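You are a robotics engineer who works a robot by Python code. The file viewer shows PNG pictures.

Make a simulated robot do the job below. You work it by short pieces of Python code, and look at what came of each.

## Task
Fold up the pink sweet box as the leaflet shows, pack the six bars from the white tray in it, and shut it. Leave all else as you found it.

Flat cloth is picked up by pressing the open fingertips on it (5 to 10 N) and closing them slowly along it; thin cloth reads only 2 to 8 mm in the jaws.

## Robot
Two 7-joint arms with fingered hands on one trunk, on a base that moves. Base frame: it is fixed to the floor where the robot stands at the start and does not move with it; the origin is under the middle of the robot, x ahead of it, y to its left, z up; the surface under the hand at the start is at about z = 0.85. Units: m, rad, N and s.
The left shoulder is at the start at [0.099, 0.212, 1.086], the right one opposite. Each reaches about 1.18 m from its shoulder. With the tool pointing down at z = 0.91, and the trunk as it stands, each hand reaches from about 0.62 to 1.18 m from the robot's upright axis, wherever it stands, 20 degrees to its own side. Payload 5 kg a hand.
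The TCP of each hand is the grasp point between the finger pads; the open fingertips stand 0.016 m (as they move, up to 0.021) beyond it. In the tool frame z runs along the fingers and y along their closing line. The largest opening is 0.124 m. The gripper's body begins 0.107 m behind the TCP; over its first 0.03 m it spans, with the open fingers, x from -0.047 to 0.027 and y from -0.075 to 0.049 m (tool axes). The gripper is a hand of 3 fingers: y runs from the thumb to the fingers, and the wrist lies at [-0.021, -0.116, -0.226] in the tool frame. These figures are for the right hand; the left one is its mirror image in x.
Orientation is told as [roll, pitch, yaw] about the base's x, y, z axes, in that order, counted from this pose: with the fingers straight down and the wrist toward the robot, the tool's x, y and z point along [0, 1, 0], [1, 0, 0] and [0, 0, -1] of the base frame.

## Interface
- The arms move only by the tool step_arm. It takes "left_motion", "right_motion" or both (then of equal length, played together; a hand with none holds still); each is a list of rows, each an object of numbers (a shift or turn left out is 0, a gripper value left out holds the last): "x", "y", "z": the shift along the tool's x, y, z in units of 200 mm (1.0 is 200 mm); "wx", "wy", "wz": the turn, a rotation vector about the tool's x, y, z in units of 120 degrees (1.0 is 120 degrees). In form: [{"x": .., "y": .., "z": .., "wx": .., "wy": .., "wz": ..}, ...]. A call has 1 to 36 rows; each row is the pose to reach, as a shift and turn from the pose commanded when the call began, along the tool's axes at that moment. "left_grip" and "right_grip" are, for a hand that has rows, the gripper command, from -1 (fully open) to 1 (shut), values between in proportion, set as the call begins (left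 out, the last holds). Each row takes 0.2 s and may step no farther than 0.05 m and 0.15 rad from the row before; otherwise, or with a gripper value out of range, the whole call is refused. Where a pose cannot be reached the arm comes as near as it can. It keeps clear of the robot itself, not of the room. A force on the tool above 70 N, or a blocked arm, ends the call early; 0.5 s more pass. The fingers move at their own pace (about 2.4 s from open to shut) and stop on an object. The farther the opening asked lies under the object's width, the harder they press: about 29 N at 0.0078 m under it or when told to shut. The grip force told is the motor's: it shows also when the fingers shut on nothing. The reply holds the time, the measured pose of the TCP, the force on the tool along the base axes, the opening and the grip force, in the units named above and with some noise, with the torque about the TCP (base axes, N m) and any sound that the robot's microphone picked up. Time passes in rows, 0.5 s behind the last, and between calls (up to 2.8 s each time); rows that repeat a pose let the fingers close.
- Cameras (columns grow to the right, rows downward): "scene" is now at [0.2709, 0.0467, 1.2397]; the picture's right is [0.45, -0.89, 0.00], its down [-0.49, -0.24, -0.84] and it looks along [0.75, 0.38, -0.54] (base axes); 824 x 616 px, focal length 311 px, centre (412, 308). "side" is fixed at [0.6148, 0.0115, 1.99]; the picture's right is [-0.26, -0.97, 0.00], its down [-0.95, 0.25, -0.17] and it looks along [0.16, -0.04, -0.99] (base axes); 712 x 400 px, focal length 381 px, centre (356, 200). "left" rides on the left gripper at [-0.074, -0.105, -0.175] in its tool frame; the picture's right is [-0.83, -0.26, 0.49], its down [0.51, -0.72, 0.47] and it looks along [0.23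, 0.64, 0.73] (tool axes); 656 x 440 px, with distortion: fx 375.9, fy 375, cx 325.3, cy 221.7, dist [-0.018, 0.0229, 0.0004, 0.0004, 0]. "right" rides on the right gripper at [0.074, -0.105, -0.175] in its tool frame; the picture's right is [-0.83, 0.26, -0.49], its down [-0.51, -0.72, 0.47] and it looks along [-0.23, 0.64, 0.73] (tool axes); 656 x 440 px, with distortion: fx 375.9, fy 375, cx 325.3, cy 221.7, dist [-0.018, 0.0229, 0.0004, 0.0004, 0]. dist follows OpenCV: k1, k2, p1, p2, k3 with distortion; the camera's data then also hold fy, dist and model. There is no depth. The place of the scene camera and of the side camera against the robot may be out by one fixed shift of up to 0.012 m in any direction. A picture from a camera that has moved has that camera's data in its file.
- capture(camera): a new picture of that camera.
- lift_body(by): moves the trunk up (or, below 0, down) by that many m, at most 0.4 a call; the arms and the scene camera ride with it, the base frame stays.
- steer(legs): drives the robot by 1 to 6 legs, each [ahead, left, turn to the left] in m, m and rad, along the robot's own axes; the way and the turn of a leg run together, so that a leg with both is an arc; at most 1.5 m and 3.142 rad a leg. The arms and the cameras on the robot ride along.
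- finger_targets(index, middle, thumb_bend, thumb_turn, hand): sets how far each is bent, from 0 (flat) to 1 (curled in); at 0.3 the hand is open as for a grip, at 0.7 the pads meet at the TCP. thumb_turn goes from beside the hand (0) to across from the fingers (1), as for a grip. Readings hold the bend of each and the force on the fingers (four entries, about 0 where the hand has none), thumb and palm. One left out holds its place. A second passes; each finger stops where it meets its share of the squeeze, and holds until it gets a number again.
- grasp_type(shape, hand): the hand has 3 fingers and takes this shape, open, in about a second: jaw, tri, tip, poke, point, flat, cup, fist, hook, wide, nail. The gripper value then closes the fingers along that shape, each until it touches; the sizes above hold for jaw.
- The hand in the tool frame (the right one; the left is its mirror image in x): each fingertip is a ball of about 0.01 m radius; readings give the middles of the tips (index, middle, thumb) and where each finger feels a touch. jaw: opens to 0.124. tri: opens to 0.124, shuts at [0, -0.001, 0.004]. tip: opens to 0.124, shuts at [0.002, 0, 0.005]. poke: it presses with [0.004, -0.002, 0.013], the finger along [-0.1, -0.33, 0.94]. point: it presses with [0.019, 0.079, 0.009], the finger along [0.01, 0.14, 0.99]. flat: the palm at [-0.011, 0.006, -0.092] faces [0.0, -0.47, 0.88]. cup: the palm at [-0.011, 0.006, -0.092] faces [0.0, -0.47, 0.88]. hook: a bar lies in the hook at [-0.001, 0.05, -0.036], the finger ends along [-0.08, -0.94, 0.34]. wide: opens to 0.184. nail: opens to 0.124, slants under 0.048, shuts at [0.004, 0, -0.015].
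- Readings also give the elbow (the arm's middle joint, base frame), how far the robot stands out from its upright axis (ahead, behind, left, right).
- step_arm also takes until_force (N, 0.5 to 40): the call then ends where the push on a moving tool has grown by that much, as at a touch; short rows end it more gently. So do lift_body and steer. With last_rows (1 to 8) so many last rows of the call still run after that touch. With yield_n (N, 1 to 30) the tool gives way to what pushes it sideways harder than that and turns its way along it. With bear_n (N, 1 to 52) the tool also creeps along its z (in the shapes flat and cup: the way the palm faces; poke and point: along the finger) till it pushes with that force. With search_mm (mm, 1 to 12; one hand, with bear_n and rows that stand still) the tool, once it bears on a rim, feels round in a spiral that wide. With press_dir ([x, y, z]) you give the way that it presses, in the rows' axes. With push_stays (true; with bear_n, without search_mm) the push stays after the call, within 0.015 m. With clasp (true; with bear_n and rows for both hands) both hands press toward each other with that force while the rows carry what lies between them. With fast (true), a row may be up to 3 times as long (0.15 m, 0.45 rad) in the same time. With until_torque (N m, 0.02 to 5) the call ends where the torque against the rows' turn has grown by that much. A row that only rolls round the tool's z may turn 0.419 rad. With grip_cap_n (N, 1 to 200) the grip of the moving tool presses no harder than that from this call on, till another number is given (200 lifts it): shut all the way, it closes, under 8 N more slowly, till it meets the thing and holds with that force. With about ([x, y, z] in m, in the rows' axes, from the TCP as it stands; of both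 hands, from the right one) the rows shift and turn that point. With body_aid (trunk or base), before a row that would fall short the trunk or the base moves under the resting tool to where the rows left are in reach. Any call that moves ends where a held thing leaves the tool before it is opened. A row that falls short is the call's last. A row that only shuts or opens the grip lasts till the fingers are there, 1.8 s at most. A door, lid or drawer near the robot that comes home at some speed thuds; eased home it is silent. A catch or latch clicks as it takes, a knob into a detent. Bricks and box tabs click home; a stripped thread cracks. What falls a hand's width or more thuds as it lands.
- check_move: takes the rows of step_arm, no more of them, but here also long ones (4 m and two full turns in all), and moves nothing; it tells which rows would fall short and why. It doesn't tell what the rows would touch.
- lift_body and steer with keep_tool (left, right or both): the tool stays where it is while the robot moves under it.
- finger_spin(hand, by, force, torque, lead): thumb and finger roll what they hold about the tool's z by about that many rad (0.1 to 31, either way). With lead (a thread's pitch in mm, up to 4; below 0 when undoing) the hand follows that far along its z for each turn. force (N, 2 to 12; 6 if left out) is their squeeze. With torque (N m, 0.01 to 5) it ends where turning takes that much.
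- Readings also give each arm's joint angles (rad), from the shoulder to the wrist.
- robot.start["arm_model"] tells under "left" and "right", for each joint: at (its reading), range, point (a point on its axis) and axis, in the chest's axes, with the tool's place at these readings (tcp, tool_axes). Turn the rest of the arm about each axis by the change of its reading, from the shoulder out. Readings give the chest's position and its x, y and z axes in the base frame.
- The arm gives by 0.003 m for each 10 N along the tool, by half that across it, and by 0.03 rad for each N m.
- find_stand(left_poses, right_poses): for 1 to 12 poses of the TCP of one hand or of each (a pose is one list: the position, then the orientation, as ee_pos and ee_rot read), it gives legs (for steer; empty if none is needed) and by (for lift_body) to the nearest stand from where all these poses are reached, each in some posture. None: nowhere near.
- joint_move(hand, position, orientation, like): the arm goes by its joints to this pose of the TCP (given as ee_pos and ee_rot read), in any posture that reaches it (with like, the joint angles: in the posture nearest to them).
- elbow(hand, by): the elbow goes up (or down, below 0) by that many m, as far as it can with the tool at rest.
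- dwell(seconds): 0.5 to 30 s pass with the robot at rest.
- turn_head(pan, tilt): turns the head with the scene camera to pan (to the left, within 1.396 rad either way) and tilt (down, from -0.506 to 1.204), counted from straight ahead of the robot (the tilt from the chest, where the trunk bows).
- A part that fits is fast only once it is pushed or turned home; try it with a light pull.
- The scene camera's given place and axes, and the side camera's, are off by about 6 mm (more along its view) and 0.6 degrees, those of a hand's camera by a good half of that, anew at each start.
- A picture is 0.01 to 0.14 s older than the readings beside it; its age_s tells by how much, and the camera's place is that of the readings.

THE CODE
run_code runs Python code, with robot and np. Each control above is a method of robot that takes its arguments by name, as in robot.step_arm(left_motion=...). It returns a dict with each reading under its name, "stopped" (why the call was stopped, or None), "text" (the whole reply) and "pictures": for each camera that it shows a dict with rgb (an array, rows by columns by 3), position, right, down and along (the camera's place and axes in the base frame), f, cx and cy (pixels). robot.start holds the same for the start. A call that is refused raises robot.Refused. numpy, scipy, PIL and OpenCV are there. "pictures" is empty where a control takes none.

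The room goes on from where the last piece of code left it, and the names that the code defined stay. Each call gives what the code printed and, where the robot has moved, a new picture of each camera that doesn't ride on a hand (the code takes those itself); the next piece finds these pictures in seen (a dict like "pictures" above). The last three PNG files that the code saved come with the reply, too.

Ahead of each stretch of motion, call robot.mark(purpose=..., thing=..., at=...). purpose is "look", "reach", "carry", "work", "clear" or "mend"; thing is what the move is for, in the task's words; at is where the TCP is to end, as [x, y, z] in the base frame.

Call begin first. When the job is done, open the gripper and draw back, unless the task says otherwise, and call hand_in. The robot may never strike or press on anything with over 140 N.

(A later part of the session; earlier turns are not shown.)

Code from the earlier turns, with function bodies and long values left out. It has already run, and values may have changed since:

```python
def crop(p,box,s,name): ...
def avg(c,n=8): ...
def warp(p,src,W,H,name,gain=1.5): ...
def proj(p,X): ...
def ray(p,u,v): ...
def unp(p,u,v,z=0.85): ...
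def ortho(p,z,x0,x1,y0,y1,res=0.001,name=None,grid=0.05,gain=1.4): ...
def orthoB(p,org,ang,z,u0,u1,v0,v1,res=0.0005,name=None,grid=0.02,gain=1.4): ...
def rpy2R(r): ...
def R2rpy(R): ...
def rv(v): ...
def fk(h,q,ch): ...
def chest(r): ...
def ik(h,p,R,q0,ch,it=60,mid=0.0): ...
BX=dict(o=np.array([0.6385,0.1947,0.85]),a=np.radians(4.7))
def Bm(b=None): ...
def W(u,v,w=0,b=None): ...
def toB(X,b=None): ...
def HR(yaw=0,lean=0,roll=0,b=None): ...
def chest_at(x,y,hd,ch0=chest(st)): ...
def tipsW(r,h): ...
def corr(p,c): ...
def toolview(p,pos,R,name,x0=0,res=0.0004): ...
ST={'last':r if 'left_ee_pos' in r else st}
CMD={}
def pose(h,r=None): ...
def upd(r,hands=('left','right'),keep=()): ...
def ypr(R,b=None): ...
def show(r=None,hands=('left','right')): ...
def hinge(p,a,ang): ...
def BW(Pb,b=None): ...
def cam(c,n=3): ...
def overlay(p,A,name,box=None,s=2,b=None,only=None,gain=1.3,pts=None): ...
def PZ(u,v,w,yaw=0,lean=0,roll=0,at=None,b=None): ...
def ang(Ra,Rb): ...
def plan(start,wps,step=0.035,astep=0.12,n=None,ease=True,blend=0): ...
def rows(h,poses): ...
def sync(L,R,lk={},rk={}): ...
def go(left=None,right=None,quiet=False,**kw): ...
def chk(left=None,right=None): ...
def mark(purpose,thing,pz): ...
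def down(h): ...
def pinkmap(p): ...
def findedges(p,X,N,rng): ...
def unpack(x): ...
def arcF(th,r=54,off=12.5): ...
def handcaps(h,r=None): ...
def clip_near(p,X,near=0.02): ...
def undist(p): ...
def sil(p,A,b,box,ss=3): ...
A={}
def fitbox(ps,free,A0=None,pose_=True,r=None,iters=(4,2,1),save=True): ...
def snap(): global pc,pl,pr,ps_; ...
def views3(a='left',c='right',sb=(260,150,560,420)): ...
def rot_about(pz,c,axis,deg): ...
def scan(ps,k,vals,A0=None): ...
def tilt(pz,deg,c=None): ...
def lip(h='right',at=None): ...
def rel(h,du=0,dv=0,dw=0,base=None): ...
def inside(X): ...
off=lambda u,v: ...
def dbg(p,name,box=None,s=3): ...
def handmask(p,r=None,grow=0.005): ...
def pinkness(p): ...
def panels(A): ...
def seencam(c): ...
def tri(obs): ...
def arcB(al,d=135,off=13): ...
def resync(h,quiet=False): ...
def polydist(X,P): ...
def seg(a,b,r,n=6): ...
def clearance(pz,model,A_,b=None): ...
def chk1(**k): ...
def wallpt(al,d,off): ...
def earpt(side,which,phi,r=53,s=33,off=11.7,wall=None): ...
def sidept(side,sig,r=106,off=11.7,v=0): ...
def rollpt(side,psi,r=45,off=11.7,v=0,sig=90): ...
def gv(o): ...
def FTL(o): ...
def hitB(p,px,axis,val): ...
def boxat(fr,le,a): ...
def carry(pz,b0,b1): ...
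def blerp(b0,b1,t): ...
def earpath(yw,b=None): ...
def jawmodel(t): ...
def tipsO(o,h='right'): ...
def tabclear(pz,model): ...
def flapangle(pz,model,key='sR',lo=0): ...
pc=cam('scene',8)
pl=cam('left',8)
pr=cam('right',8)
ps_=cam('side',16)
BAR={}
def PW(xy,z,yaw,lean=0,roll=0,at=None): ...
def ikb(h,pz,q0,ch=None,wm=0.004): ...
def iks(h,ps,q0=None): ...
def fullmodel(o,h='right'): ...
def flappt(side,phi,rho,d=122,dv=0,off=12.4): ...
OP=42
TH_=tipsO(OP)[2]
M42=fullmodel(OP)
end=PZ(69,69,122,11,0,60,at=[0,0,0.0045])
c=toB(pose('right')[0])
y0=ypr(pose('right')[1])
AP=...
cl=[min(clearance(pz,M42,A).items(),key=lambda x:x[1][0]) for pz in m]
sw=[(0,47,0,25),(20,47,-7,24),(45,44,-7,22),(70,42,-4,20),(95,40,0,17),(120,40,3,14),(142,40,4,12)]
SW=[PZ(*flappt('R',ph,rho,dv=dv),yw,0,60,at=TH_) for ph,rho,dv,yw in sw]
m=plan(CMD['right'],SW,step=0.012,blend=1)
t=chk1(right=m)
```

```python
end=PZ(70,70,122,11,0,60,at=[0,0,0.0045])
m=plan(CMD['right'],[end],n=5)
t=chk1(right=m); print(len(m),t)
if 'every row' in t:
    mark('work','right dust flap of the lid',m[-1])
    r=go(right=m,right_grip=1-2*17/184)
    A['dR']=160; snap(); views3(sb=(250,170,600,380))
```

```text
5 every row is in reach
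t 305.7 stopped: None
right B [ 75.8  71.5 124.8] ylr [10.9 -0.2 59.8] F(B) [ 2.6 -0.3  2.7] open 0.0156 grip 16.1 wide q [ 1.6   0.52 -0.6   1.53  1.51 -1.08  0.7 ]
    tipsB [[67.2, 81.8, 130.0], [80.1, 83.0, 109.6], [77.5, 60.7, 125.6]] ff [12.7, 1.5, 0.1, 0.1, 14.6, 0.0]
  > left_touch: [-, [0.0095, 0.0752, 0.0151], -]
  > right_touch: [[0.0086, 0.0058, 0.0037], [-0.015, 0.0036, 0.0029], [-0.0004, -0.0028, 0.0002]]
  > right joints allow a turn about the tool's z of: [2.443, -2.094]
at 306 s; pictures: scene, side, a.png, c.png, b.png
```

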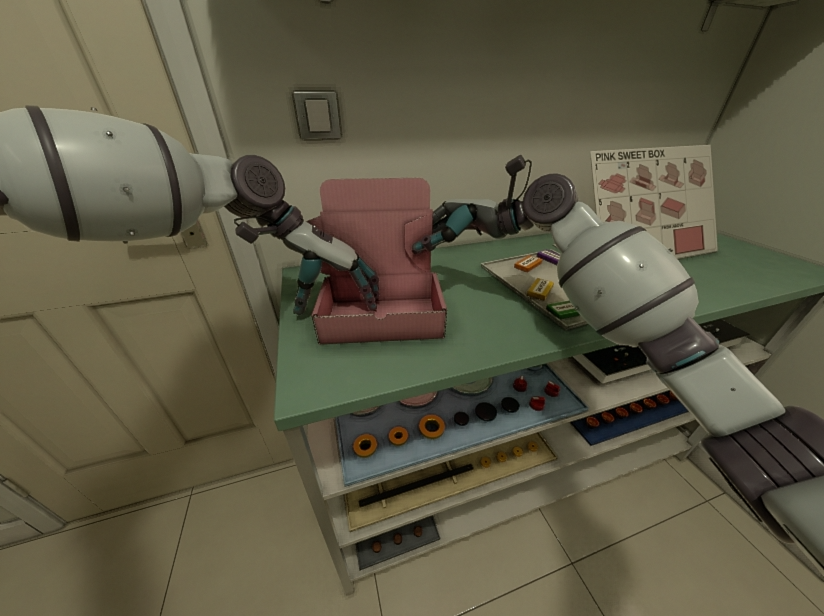

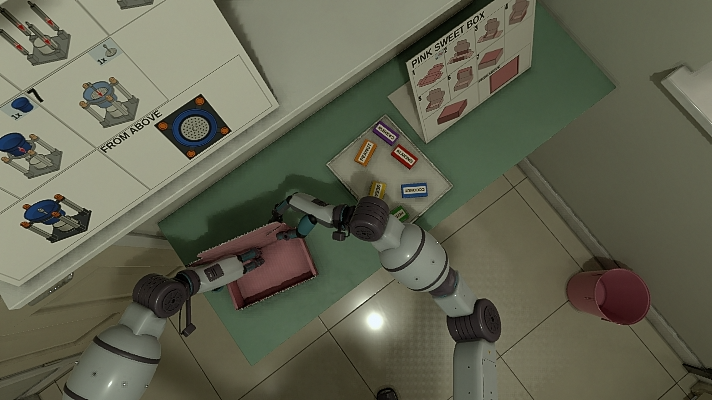

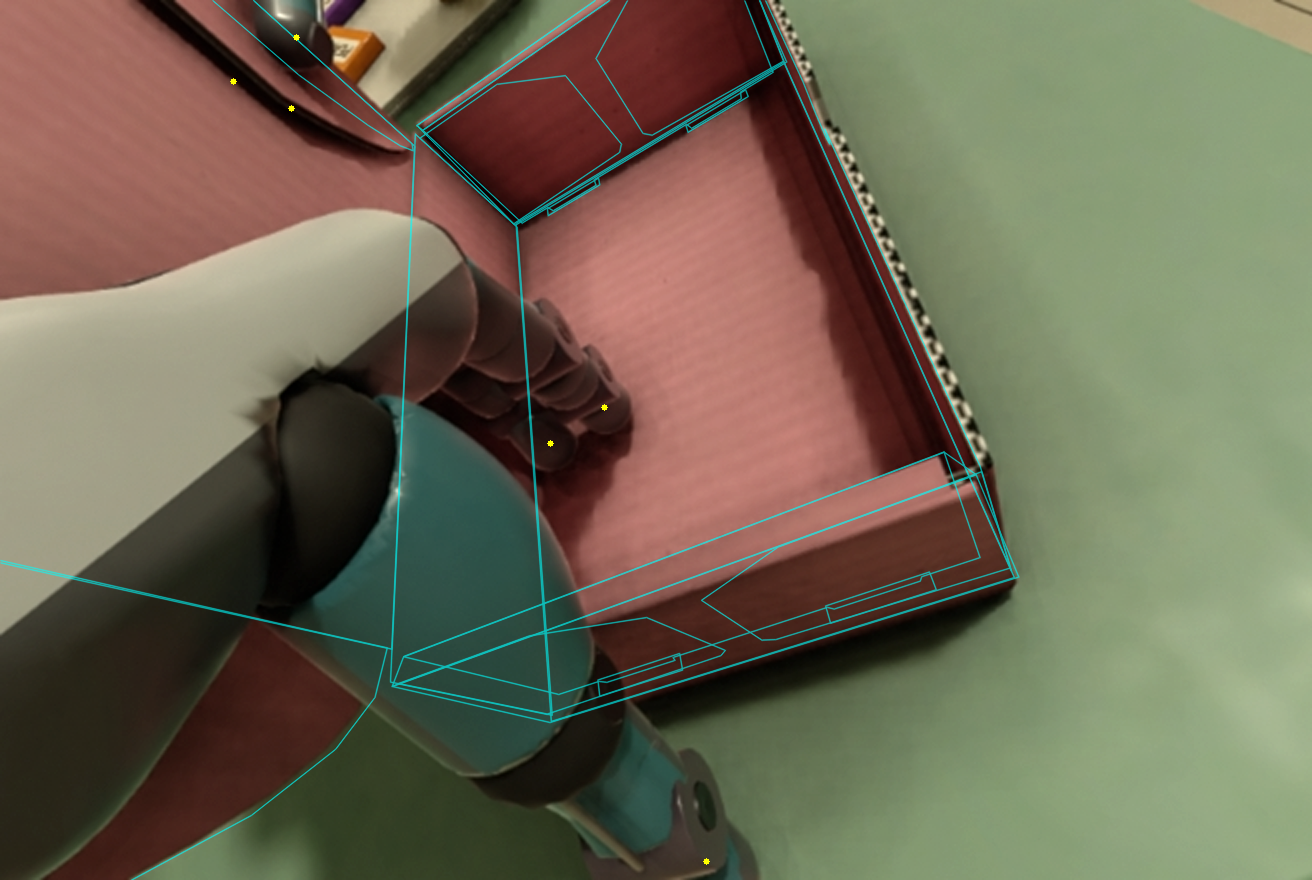

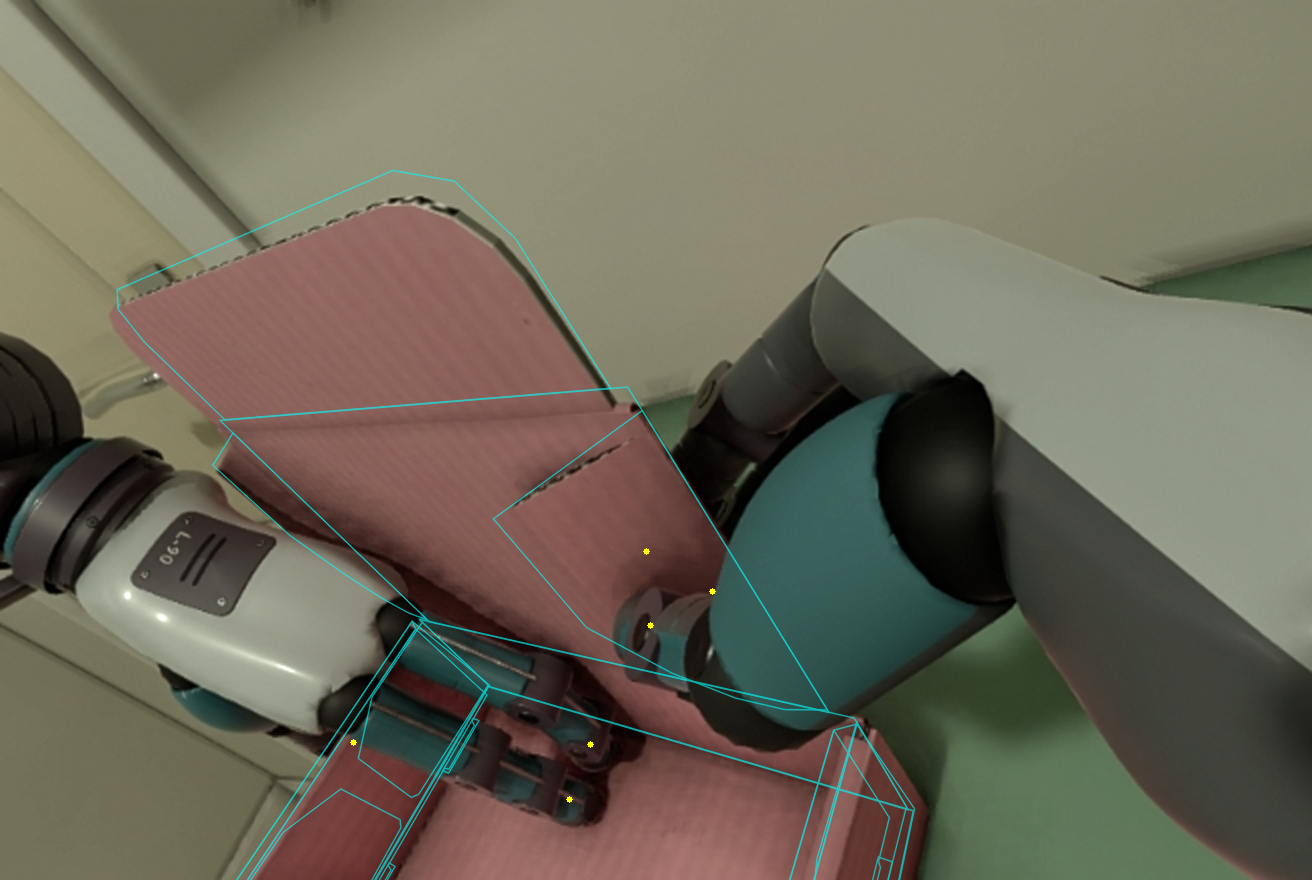

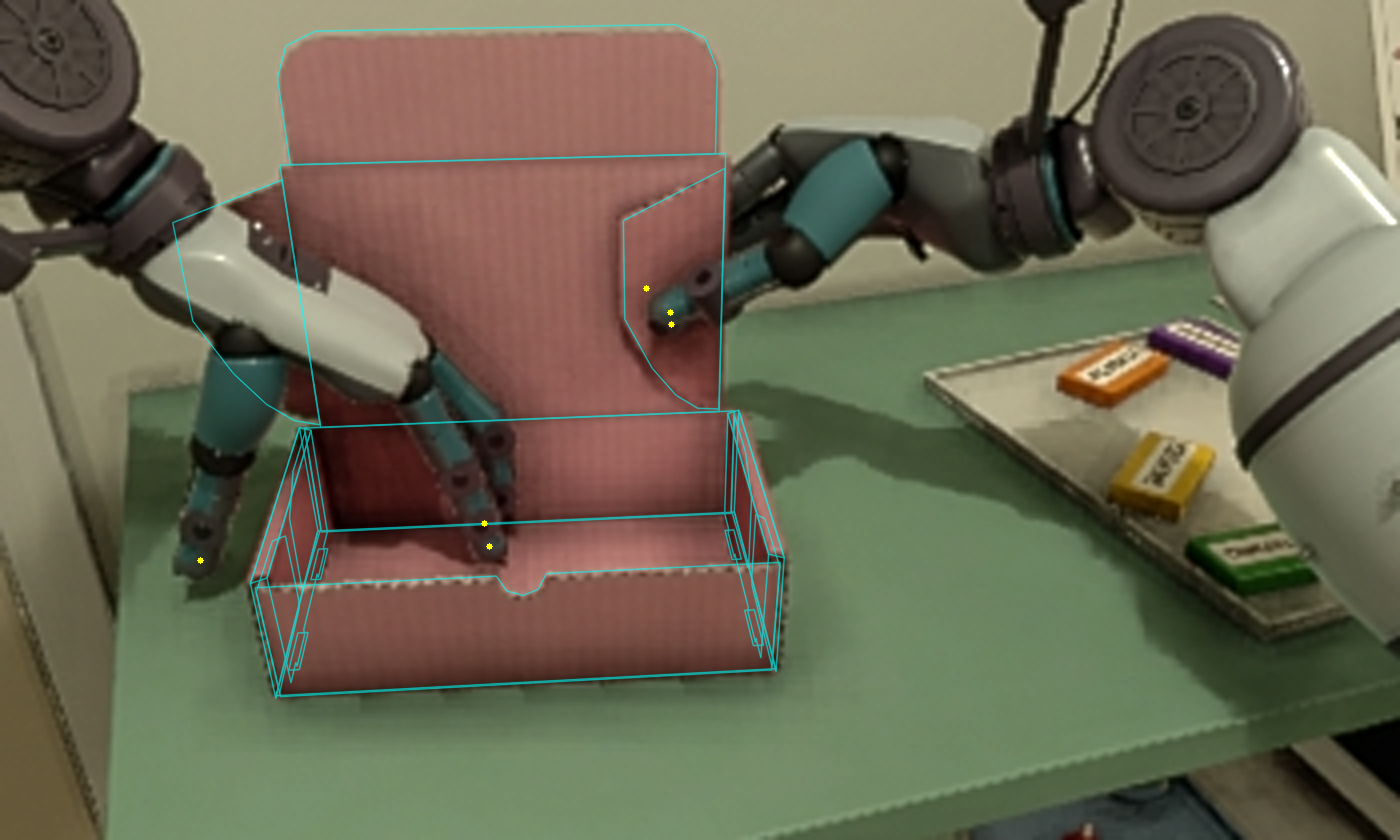

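```python
resync('right')
OPB=54
m=plan(CMD['right'],[PZ(88,70,124,12,0,60),PZ(125,70,126,14,0,58),PZ(190,55,130,20,2,45)],step=0.02,blend=1)
m=[CMD['right']]+m
t=chk1(right=m); print(len(m),t)
if 'every row' in t:
    mark('clear','right dust flap of the lid',m[-1])
    r=go(right=m,right_grip=1-2*OPB/184)
    A['dR']=95; snap(); fitbox([pl,pr,pc,ps_],['b','lid','dR']); views3(sb=(250,170,600,380))
```

```text
right cmd [ 73.7  70.5 124. ] [10.   1.2 58.6] meas [ 75.8  71.5 124.8] [10.9 -0.2 59.8] res 0.0013
9 every row is in reach
t 309.3 stopped: None
right B [190.   58.2 128.3] ylr [21.1  0.7 46.6] F(B) [-0.1  0.1  0.2] open 0.054 grip 0.1 wide q [ 1.69  0.62 -0.58  1.41  1.64 -1.33  0.36]
    tipsB [[167.9, 88.4, 131.7], [183.6, 94.3, 113.9], [201.6, 21.6, 125.4]] ff [0.1, 0.0, 0.0, 0.1, 0.0, 0.0]
  > left_touch: [-, [0.0102, 0.0753, 0.0155], -]
  > right joints allow a turn about the tool's z of: [2.443, -1.571]
shift [0.2 0. ] turn -0.24 {'b': 82.9, 'lid': 4.4, 'dR': 92.4} info [4.47 6.   3.5  8.73 6.63 0.85]
at 309 s; pictures: scene, side, a.png, c.png, b.png
```

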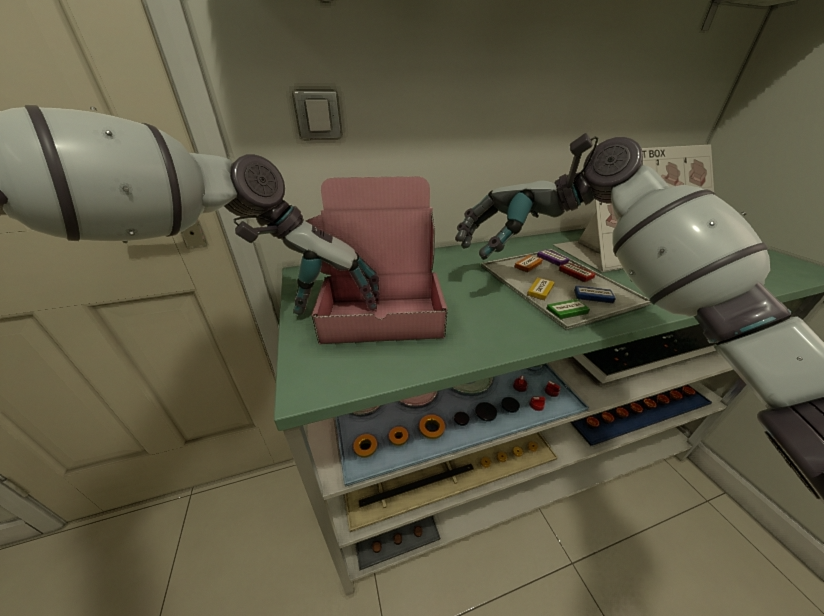

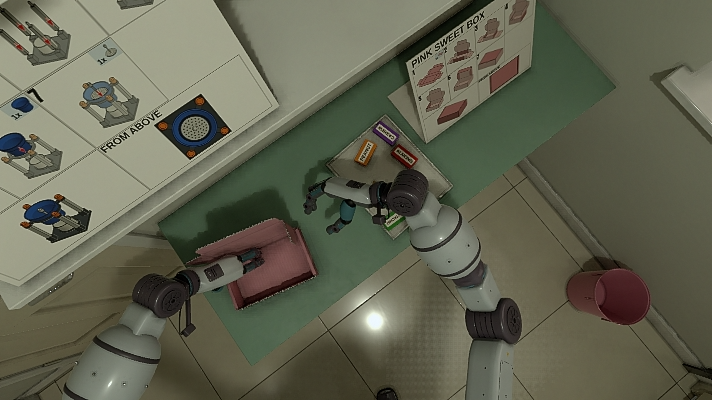

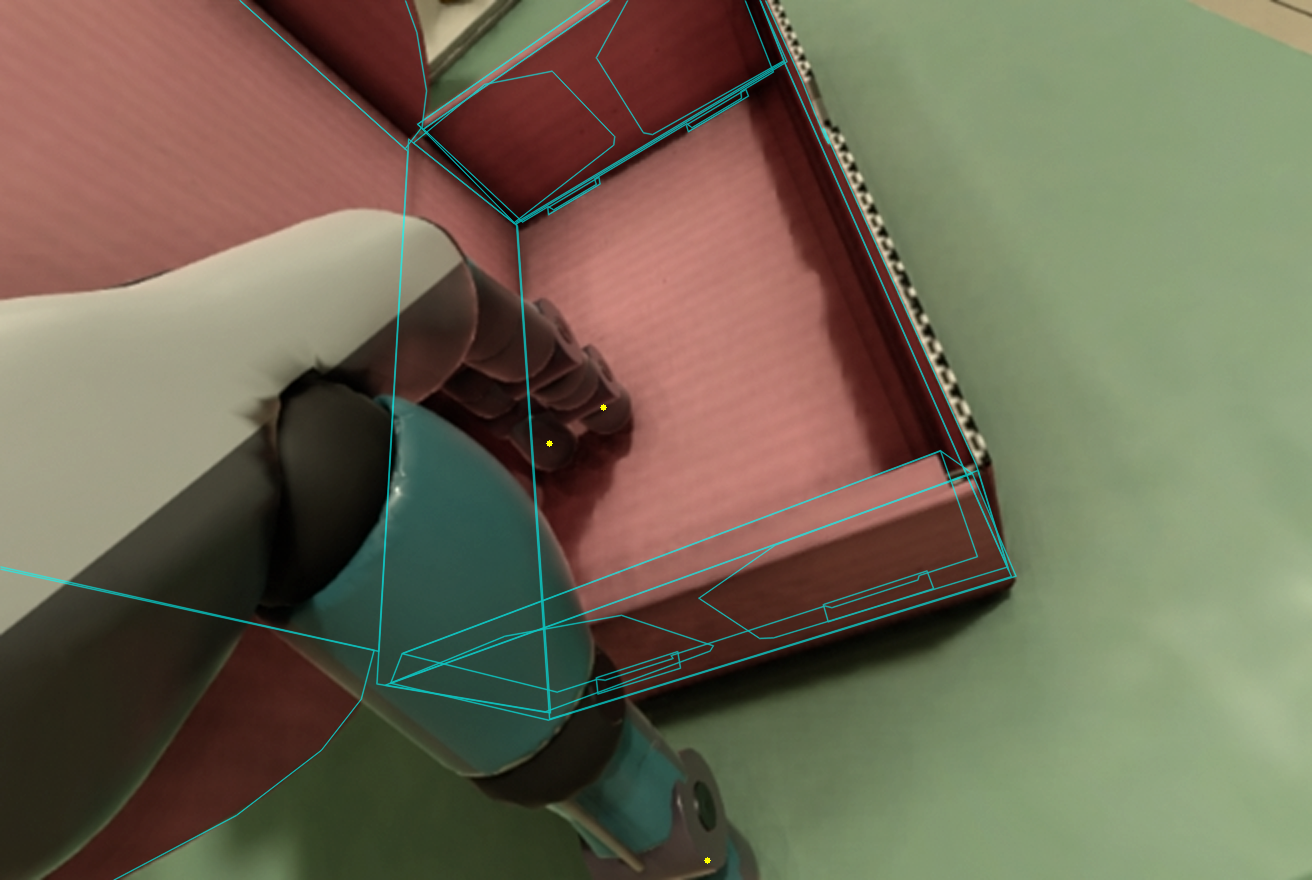

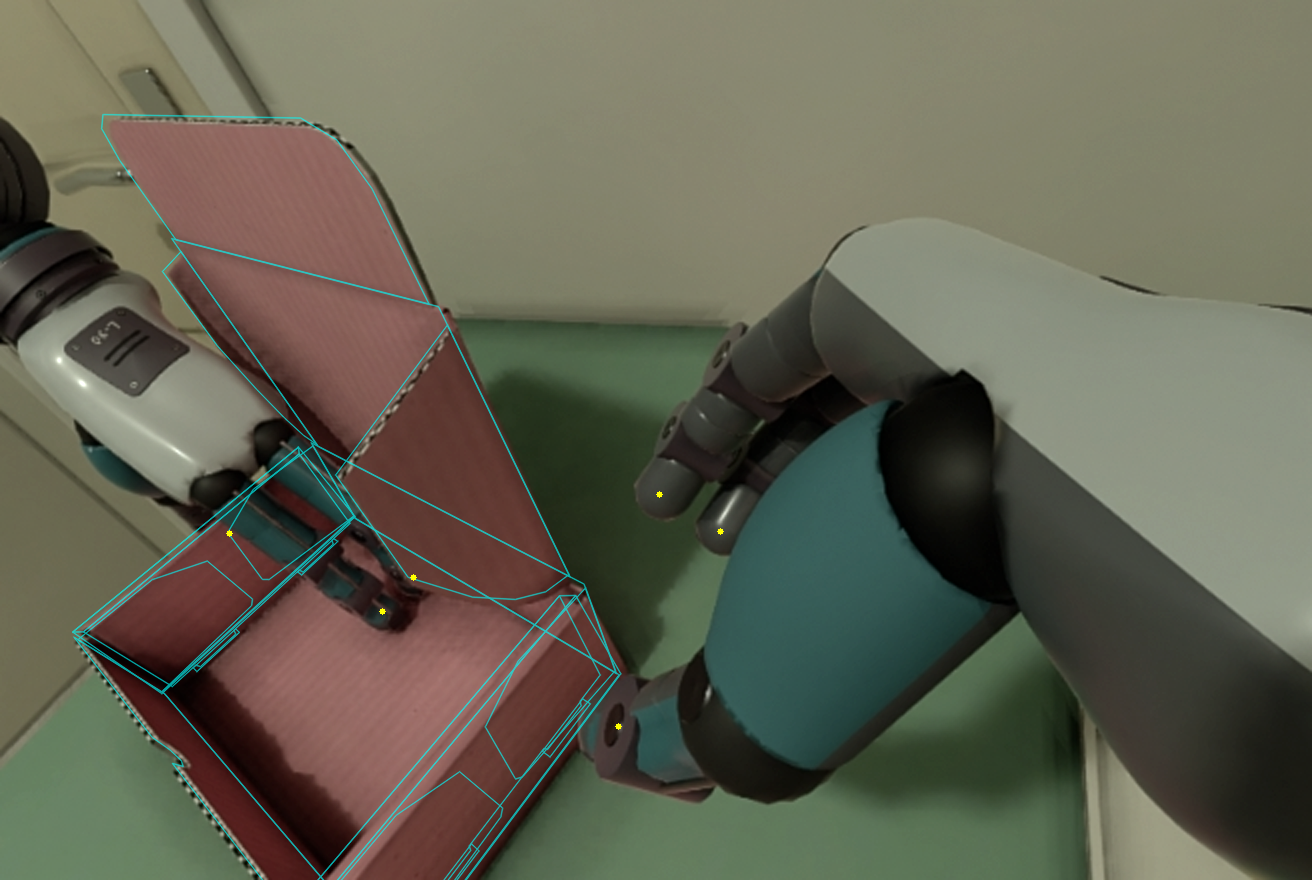

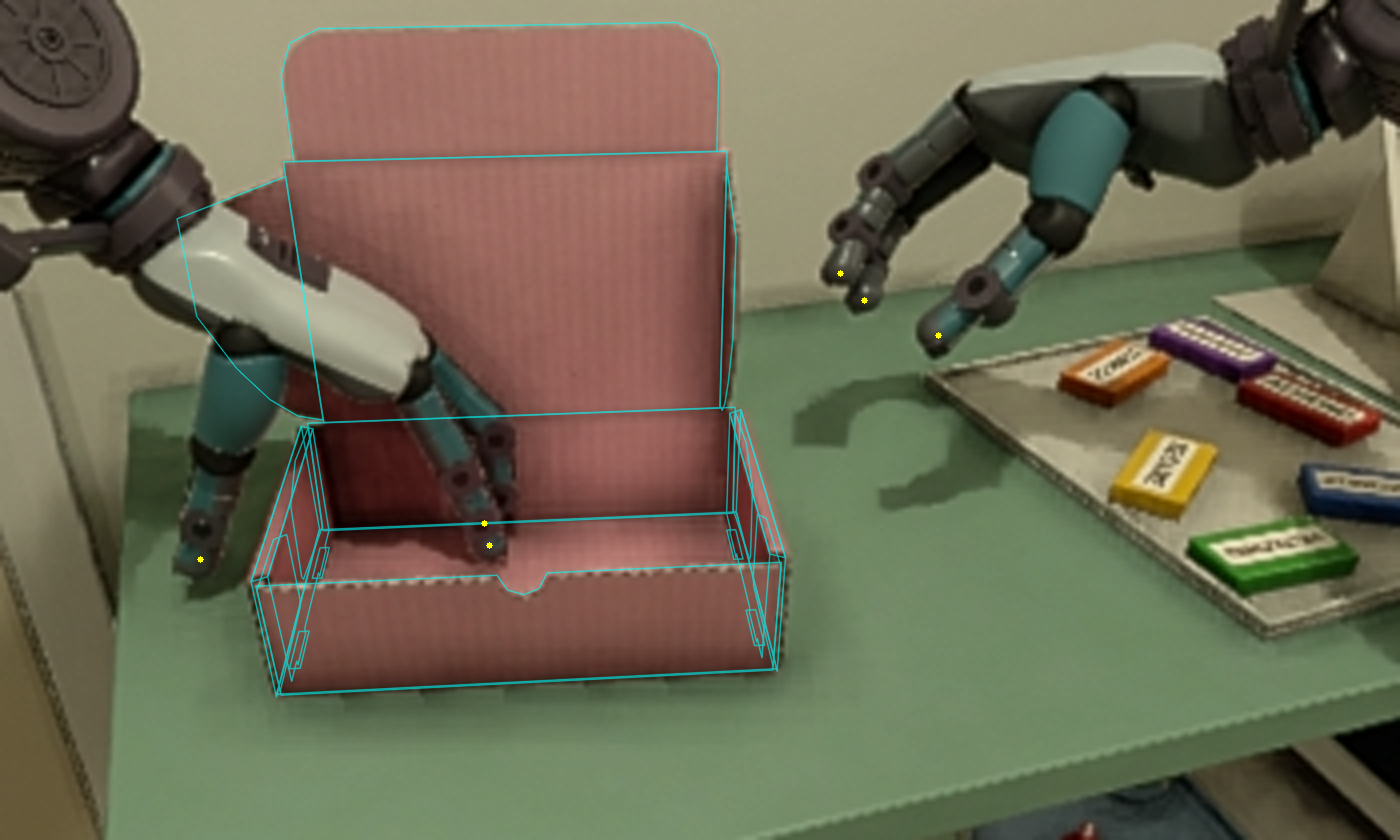

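```python
A['b']=86; A['lid']=1.3
pc0=cam('scene',12); ps0=cam('side',12)
def RT(tau,eps=20,yaw=0):
    e,t=np.radians(eps),np.radians(tau); z=np.array([np.cos(e),0,-np.sin(e)]); y=np.cos(t)*np.array([0,1,0])+np.sin(t)*np.array([np.sin(e),0,np.cos(e)])
    return Bm()@rv([0,0,np.radians(yaw)])@np.c_[np.cross(y,z),y,z]
def PT(u,v,w,tau,eps=20,at=None,yaw=0):
    R=RT(tau,eps,yaw); p=W(u,v,w)
    return (p-R@np.array(at) if at is not None else p),R
resync('left'); resync('right')
cL=toB(pose('left')[0]); waitL=PT(-178,76,252,52)
mL=plan(CMD['left'],[PZ(cL[0]-2,cL[1]-6,40,-80,-2),PZ(cL[0]-12,cL[1]-22,100,-84,6),PZ(-140,10,185,-92,35),PZ(-180,48,243,-105,55,-10) if False else PT(-180,45,243,68,28),waitL],step=0.03,blend=1)
ML104=fullmodel(80,'left')
for i,pz in enumerate(mL): print(i,toB(pz[0]).round(0),ypr(pz[1]).round(0),min(clearance(pz,fullmodel(max(42,122-10*i),'left'),A).items(),key=lambda x:x[1][0]))
b=BAR['peanut']; pre=PW(b['c'],0.935,b['yaw'],4)
mR=plan(CMD['right'],[PW(b['c']+[-0.03,0.04],0.975,b['yaw']-3,3,12),pre],n=len(mL),blend=2)
print(len(mL),chk1(left=mL,right=mR))
ortho(pc0,0.868,0.62,1.08,-0.36,0.08,res=0.0004,name='a.png',gain=1.5)
```

```text
left cmd [-94.1  26.4   8.7] [-79.9  -5.6   0.2] meas [-92.1  27.   19.4] [-80.1  -3.2   0.9] res 0.0009
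right cmd [190.2  57.9 128.4] [20.5  0.7 45.9] meas [189.6  58.9 128.3] [21.3  0.7 46.6] res 0.0008
0 [-94.  24.  21.] [-80.  -4.   0.] ('idx', (-0.3, 'base'))
1 [-95.  20.  41.] [-80.  -2.   0.] ('mid', (11.4, 'b'))
2 [-99.  14.  66.] [-82.   2.  -0.] ('palm', (21.3, 'lid'))
3 [-104.    8.   92.] [-84.   5.  -0.] ('palm', (29.9, 'lid'))
4 [-110.    6.  113.] [-85.  11.  -0.] ('palm', (34.2, 'tuck'))
5 [-118.    7.  132.] [-87.  17.  -1.] ('palm', (37.0, 'tuck'))
6 [-126.    8.  151.] [-89.  23.  -1.] ('mid', (40.7, 'lid'))
7 [-133.    9.  169.] [-90.  30.  -0.] ('mid', (41.6, 'tuck'))
8 [-141.   12.  185.] [-91.  36.  -0.] ('mid', (41.5, 'lid'))
9 [-148.   17.  197.] [-86.  40.  -5.] ('mid', (38.6, 'lid'))
10 [-156.   24.  208.] [-79.  45. -10.] ('mid', (37.3, 'tuck'))
11 [-163.   30.  218.] [-72.  49. -16.] ('mid', (39.0, 'tuck'))
12 [-170.   36.  229.] [-63.  52. -23.] ('mid', (44.7, 'tuck'))
13 [-176.   44.  238.] [-53.  54. -32.] ('mid', (52.7, 'tuck'))
14 [-179.   53.  244.] [-42.  54. -42.] ('th', (53.8, 'dL'))
15 [-179.   63.  248.] [-33.  51. -51.] ('th', (52.4, 'dL'))
16 [-178.   71.  251.] [-26.  49. -57.] ('th', (51.4, 'dL'))
17 [-178.   76.  252.] [-24.  48. -59.] ('th', (51.1, 'dL'))
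18 left hand would fall short: row 14, 15, 16, 17, 18 (row 14: joint 1, 5 at its end (1 is at the shoulder); short by 0.014 m and 0.14 rad; another posture of the arm reache
at 309 s; pictures: scene, side, a.png
```

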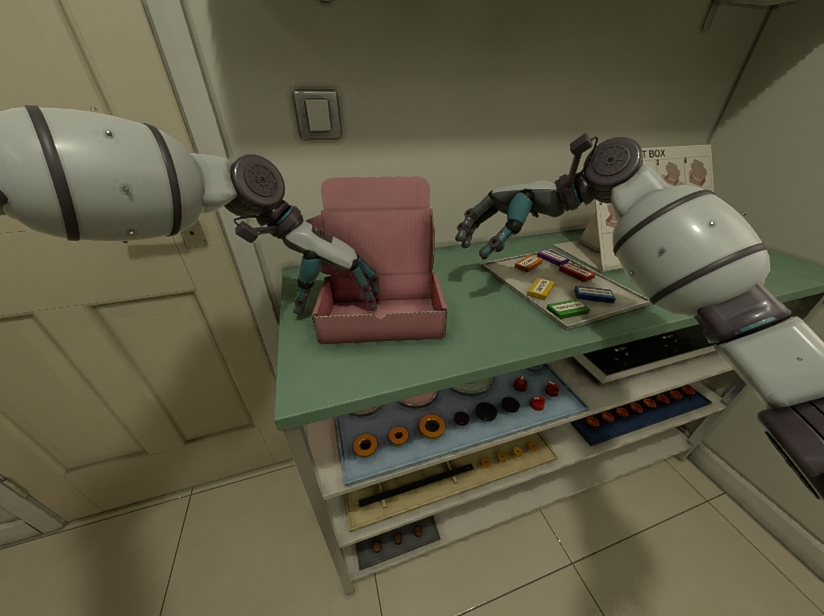

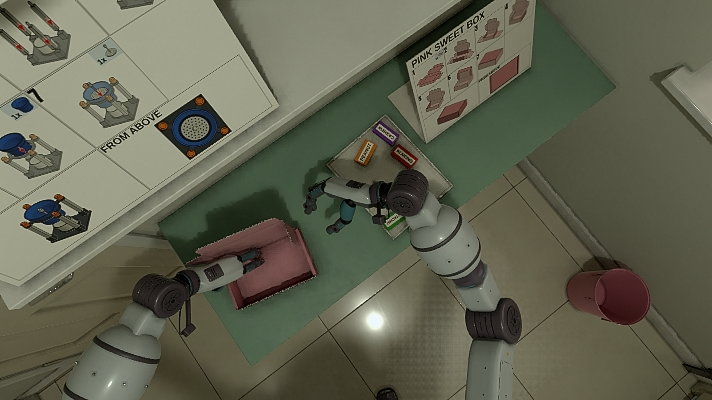

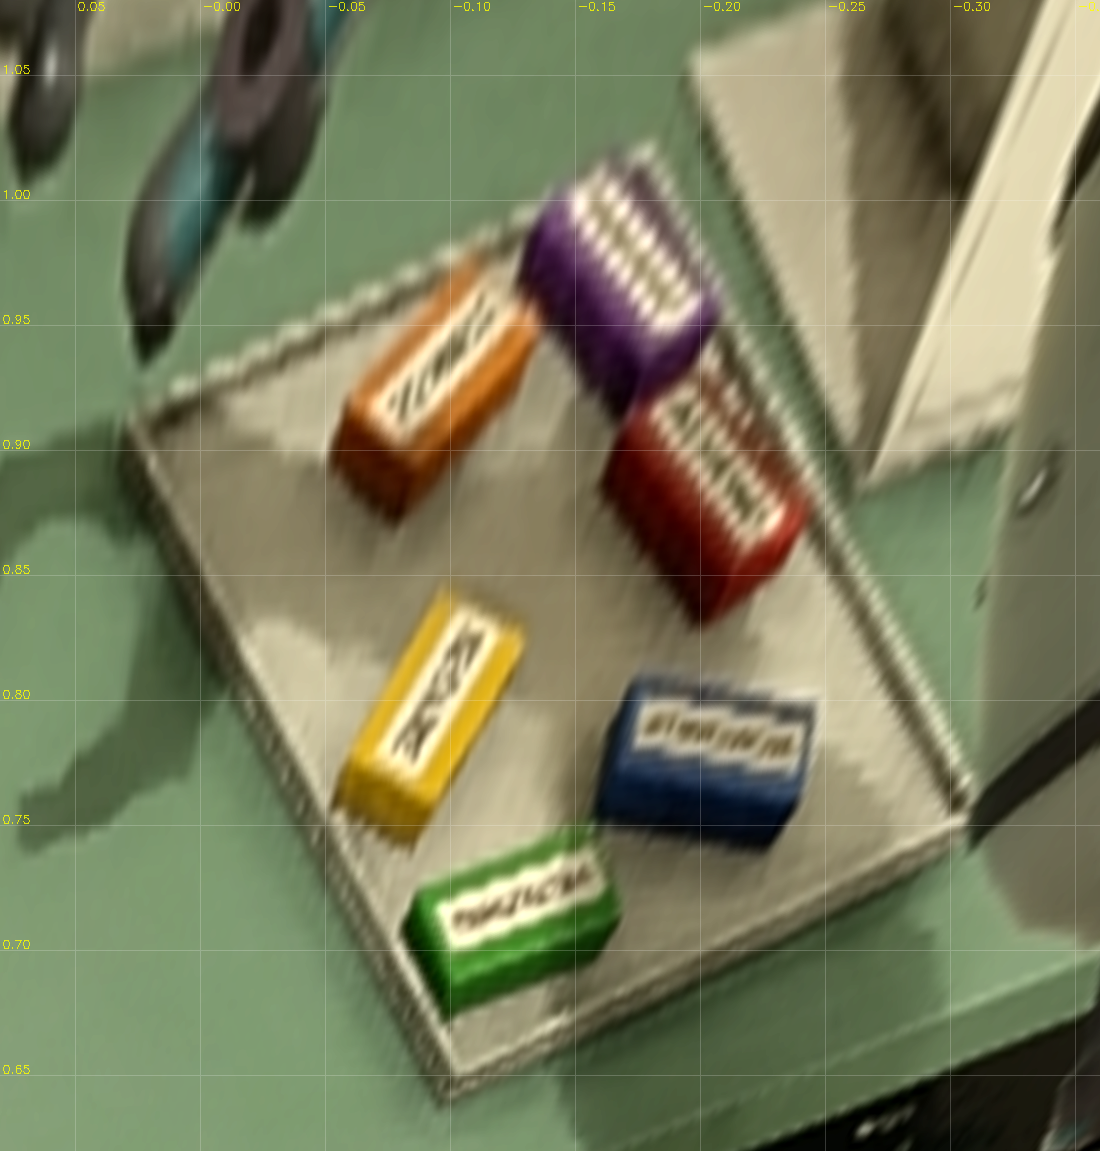

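```python
ML124=fullmodel(122,'left')
for lam in (0,3,6,9,12,15):
    print(lam,clearance(pose('left'),ML124,dict(A,lid=1.3+lam)))
pr=cam('right',8)
caps=handcaps('left'); 
pts=[pose('left')[0]+pose('left')[1]@np.array(x)/1000 for x in [(37,45,-97),(37,0,-120),(37,-40,-140),(37,-65,-159),(-31,45,-97),(-31,-65,-159)]]
print(toB(np.array(pts)).round(0))
overlay(pr,A,'a.png',box=(0,40,330,330),s=4,gain=1.8,pts=pts)
overlay(ps0,A,'b.png',box=(150,190,340,330),s=7,gain=1.5,pts=pts)
chs=chest(ST['last'])
for eps in (30,45):
  for yw in (0,20):
    print(eps,yw); iks('left',[(f'tau{t_}',PT(-68,v_,w_,t_,eps,yaw=yw)) for t_,v_,w_ in ((52,78,215),(80,55,208),(100,38,172))])
```

```text
0 {'idx': (-0.6, 'base'), 'mid': (-0.3, 'base'), 'th': (12.7, 'pL'), 'palm': (5.3, 'lid'), 'wrist': (7.2, 'dL'), 'cam': (49.5, 'dL')}
3 {'idx': (-0.6, 'base'), 'mid': (-0.3, 'base'), 'th': (12.7, 'pL'), 'palm': (2.5, 'lid'), 'wrist': (1.9, 'dL'), 'cam': (44.9, 'dL')}
6 {'idx': (-0.6, 'base'), 'mid': (-0.3, 'base'), 'th': (12.7, 'pL'), 'palm': (-0.4, 'lid'), 'wrist': (-3.2, 'dL'), 'cam': (40.8, 'dL')}
9 {'idx': (-0.6, 'base'), 'mid': (-0.3, 'base'), 'th': (12.7, 'pL'), 'palm': (-3.3, 'lid'), 'wrist': (-8.0, 'dL'), 'cam': (37.2, 'dL')}
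12 {'idx': (-0.6, 'base'), 'mid': (-0.3, 'base'), 'th': (12.7, 'pL'), 'palm': (-6.3, 'lid'), 'wrist': (-12.1, 'dL'), 'cam': (34.4, 'dL')}
15 {'idx': (-0.6, 'base'), 'mid': (-2.8, 'lid'), 'th': (12.7, 'pL'), 'palm': (-10.7, 'dL'), 'wrist': (-15.5, 'dL'), 'cam': (32.4, 'dL')}
[[ -49.   71.  114.]
 [ -92.   63.  140.]
 [-130.   56.  162.]
 [-153.   51.  182.]
 [ -37.    4.  113.]
 [-142.  -16.  181.]]
30 0
   l tau52      e=  5.3 [-1.11  2.2   1.84  1.54  2.82 -0.56 -0.76] elbow [0.24 0.74 1.04]
   l tau80      e= 42.5 [-1.11  2.27  1.91  1.41  2.82 -0.89 -1.17] elbow [0.26 0.72 1.04]
   l tau100     e= 58.4 [-1.11  2.34  1.9   1.31  2.82 -1.16 -1.51] elbow [0.29 0.7  1.04]
30 20
   l tau52      e=  0.0 [-0.52  2.15  1.02  1.81  1.6   0.25  0.71] elbow [0.2  0.76 1.19]
   l tau80      e=  0.0 [-0.51  2.18  0.95  1.71  0.98  0.56  0.92] elbow [0.21 0.75 1.19]
   l tau100     e=  0.0 [-0.57  2.2   0.95  1.64  0.74  0.78  0.81] elbow [0.22 0.74 1.18]
45 0
   l tau52      e=  0.1 [-0.91  2.21  1.67  1.53  2.55 -0.62 -0.53] elbow [0.24 0.74 1.1 ]
   l tau80      e=  0.1 [-1.03  2.26  1.82  1.42  2.74 -0.92 -1.11] elbow [0.26 0.72 1.07]
   l tau100     e=  0.1 [-1.07  2.31  1.82  1.34  2.8  -1.14 -1.48] elbow [0.28 0.71 1.05]
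45 20
   l tau52      e=  0.0 [-0.52  2.16  1.15  1.79  1.91 -0.12  0.33] elbow [0.2  0.75 1.2 ]
   l tau80      e=  0.1 [-0.94  2.12  1.67  1.7   2.55 -0.43 -0.85] elbow [0.21 0.76 1.09]
   l tau100     e=  0.2 [-1.03  2.15  1.73  1.63  2.73 -0.66 -1.35] elbow [0.22 0.76 1.07]
at 309 s; pictures: a.png, b.png
```

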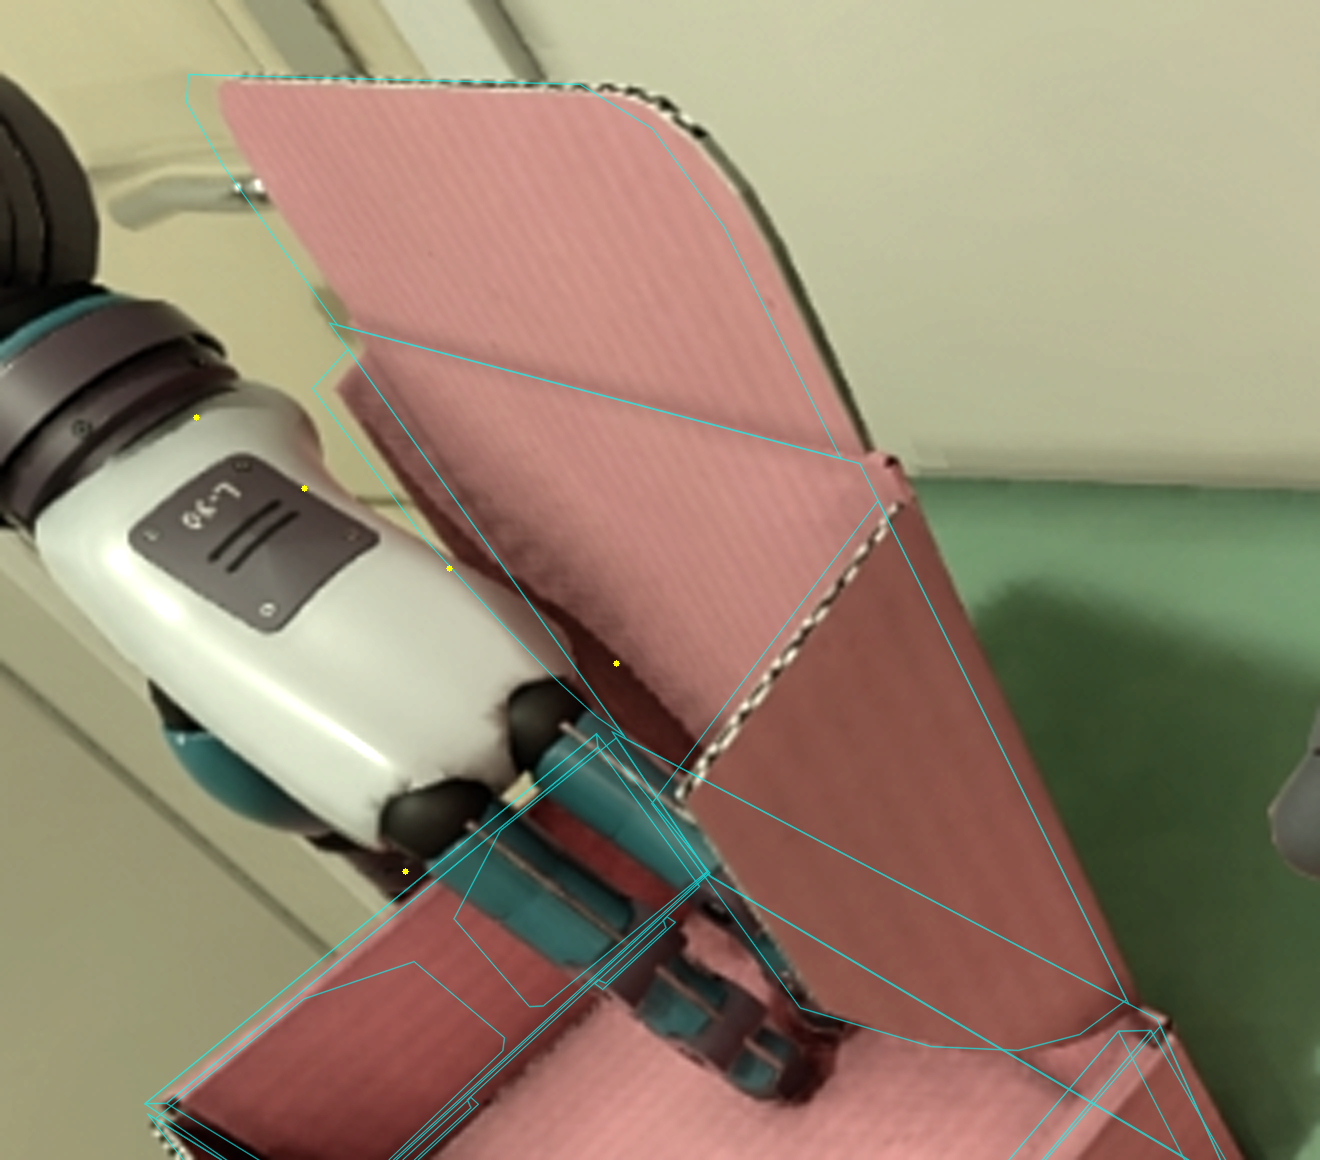

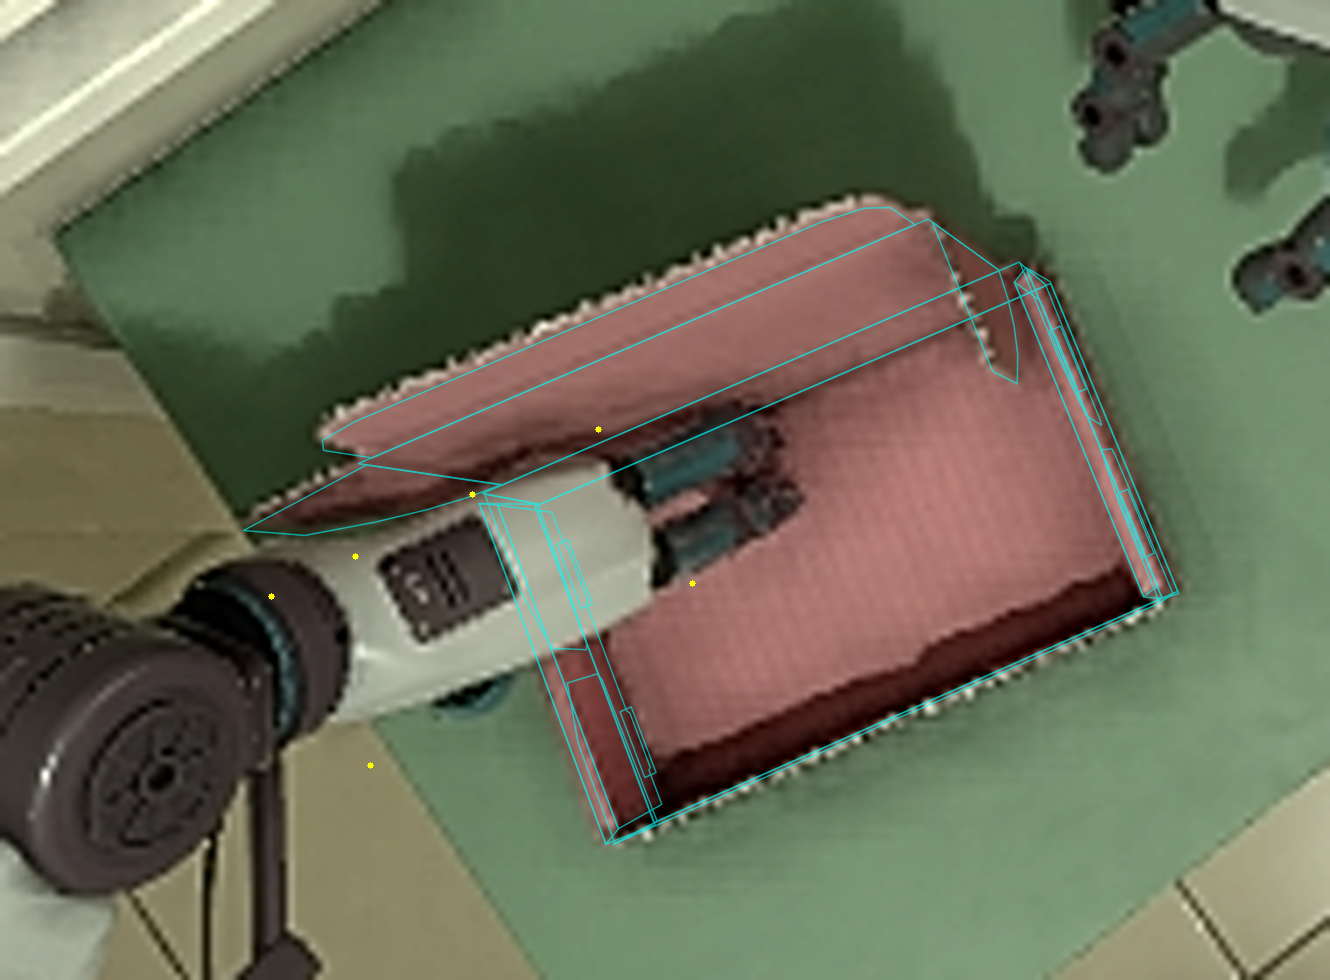

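```python
FT54=np.array(ST['last']['right_fingertips'])[:2].mean(0); M54=fullmodel(54); print(FT54)
def tuckpt(phi,rho,vc,u=-25,off=12.4):
    lam=np.arcsin((72-vc)/134.8); wc=62.7+134.8*np.cos(lam); f=lam+np.radians(phi)
    return np.array([u,vc-rho*np.sin(f)+off*np.cos(f),wc+rho*np.cos(f)+off*np.sin(f)])
tk=[(0,49,80,6),(4,49,62,9),(25,48,59,15),(50,46,59,24),(75,43,62,33),(95,41,66,40),(112,39,70,45)]
TK=[PZ(*tuckpt(ph,rho,vc),0,ln,0,at=FT54) for ph,rho,vc,ln in tk]
for (ph,rho,vc,ln),pz in zip(tk,TK):
    print(ph,toB(pz[0]).round(0),clearance(pz,M54,dict(A,b=87.5,lid=2.5+np.degrees(np.arcsin((72-vc)/134.8)),tuck=ph)))
print('L vs tuck',clearance(pose('left'),{k:ML124[k] for k in('palm','wrist')},dict(A,b=87.5,lid=3.4,tuck=112,dL=-30)))
s0=PZ(*(tuckpt(0,49,80)+[0,8,0]),0,6,0,at=FT54); c0=toB(s0[0])
m=plan(CMD['right'],[PZ(172,62,200,14,3,28),PZ(110,c0[1]+2,250,5,5,10),PZ(40,c0[1]+2,c0[2]+3,0,6,0),s0],step=0.032,blend=2)
print([ (i,min(clearance(pz,M54,A).items(),key=lambda x:x[1][0])) for i,pz in enumerate(m)])
t=chk1(right=m+TK); print(len(m),t)
if 'every row' in t:
    mark('reach','tuck flap of the lid',m[-1])
    r=go(right=m)
    snap(); views3(sb=(250,120,600,380))
```

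```text
[-0.003  0.036  0.005]
0 [-28.  59. 247.] {'idx': (2.5, 'tuck'), 'mid': (2.5, 'tuck'), 'th': (47.6, 'tuck'), 'palm': (71.5, 'tuck'), 'wrist': (148.7, 'tuck'), 'cam': (198.8, 'tuck')}
4 [-28.  31. 247.] {'idx': (2.4, 'tuck'), 'mid': (2.4, 'tuck'), 'th': (48.6, 'tuck'), 'palm': (73.4, 'tuck'), 'wrist': (149.4, 'tuck'), 'cam': (199.4, 'tuck')}
25 [-28.   9. 240.] {'idx': (2.1, 'tuck'), 'mid': (2.1, 'tuck'), 'th': (46.8, 'tuck'), 'palm': (76.5, 'tuck'), 'wrist': (150.6, 'tuck'), 'cam': (200.6, 'tuck')}
50 [-28.  -7. 223.] {'idx': (1.6, 'tuck'), 'mid': (1.6, 'tuck'), 'th': (44.5, 'tuck'), 'palm': (79.4, 'tuck'), 'wrist': (151.7, 'tuck'), 'cam': (201.7, 'tuck')}
75 [-28. -11. 202.] {'idx': (1.2, 'tuck'), 'mid': (1.2, 'tuck'), 'th': (42.0, 'tuck'), 'palm': (82.1, 'tuck'), 'wrist': (152.5, 'tuck'), 'cam': (202.5, 'tuck')}
95 [-28.  -7. 185.] {'idx': (1.0, 'tuck'), 'mid': (1.0, 'tuck'), 'th': (40.6, 'tuck'), 'palm': (85.1, 'tuck'), 'wrist': (154.2, 'tuck'), 'cam': (204.2, 'tuck')}
112 [-28.   0. 172.] {'idx': (0.8, 'tuck'), 'mid': (0.8, 'tuck'), 'th': (39.6, 'tuck'), 'palm': (88.3, 'tuck'), 'wrist': (155.4, 'f'), 'cam': (186.1, 'pL')}
L vs tuck {'palm': (0.3, 'lid'), 'wrist': (21.1, 'dL')}
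[(0, ('idx', (50.2, 'lid'))), (1, ('idx', (47.1, 'lid'))), (2, ('idx', (42.5, 'lid'))), (3, ('idx', (34.7, 'lid'))), (4, ('idx', (28.2, 'tuck'))), (5, ('idx', (16.2, 'tuck'))), (6, ('idx', (10.8, 'tuck'))), (7, ('idx', (11.9, 'tuck'))), (8, ('idx', (12.5, 'tuck'))), (9, ('idx', (12.6, 'tuck'))), (10, ('idx', (12.1, 'tuck'))), (11, ('idx', (11.5, 'tuck'))), (12, ('idx', (11.1, 'tuck')))]
13 every row is in reach
t 312.4 stopped: None
right B [-27.6  64.5 247.9] ylr [0.2 5.7 0.5] F(B) [-0.2  0.2 -0.5] open 0.054 grip 0.1 wide q [ 2.2   0.26 -1.06  1.53  0.86 -1.7   0.96]
    tipsB [[-36.7, 100.9, 246.5], [-12.2, 100.6, 246.2], [-27.3, 26.7, 240.7]] ff [0.0, 0.1, 0.0, 0.0, 0.1, 0.0]
  > left_touch: [-, [0.0097, 0.0752, 0.015], -]
  > right joints allow a turn about the tool's z of: [2.094, -2.443]
at 312 s; pictures: scene, side, a.png, c.png, b.png
```

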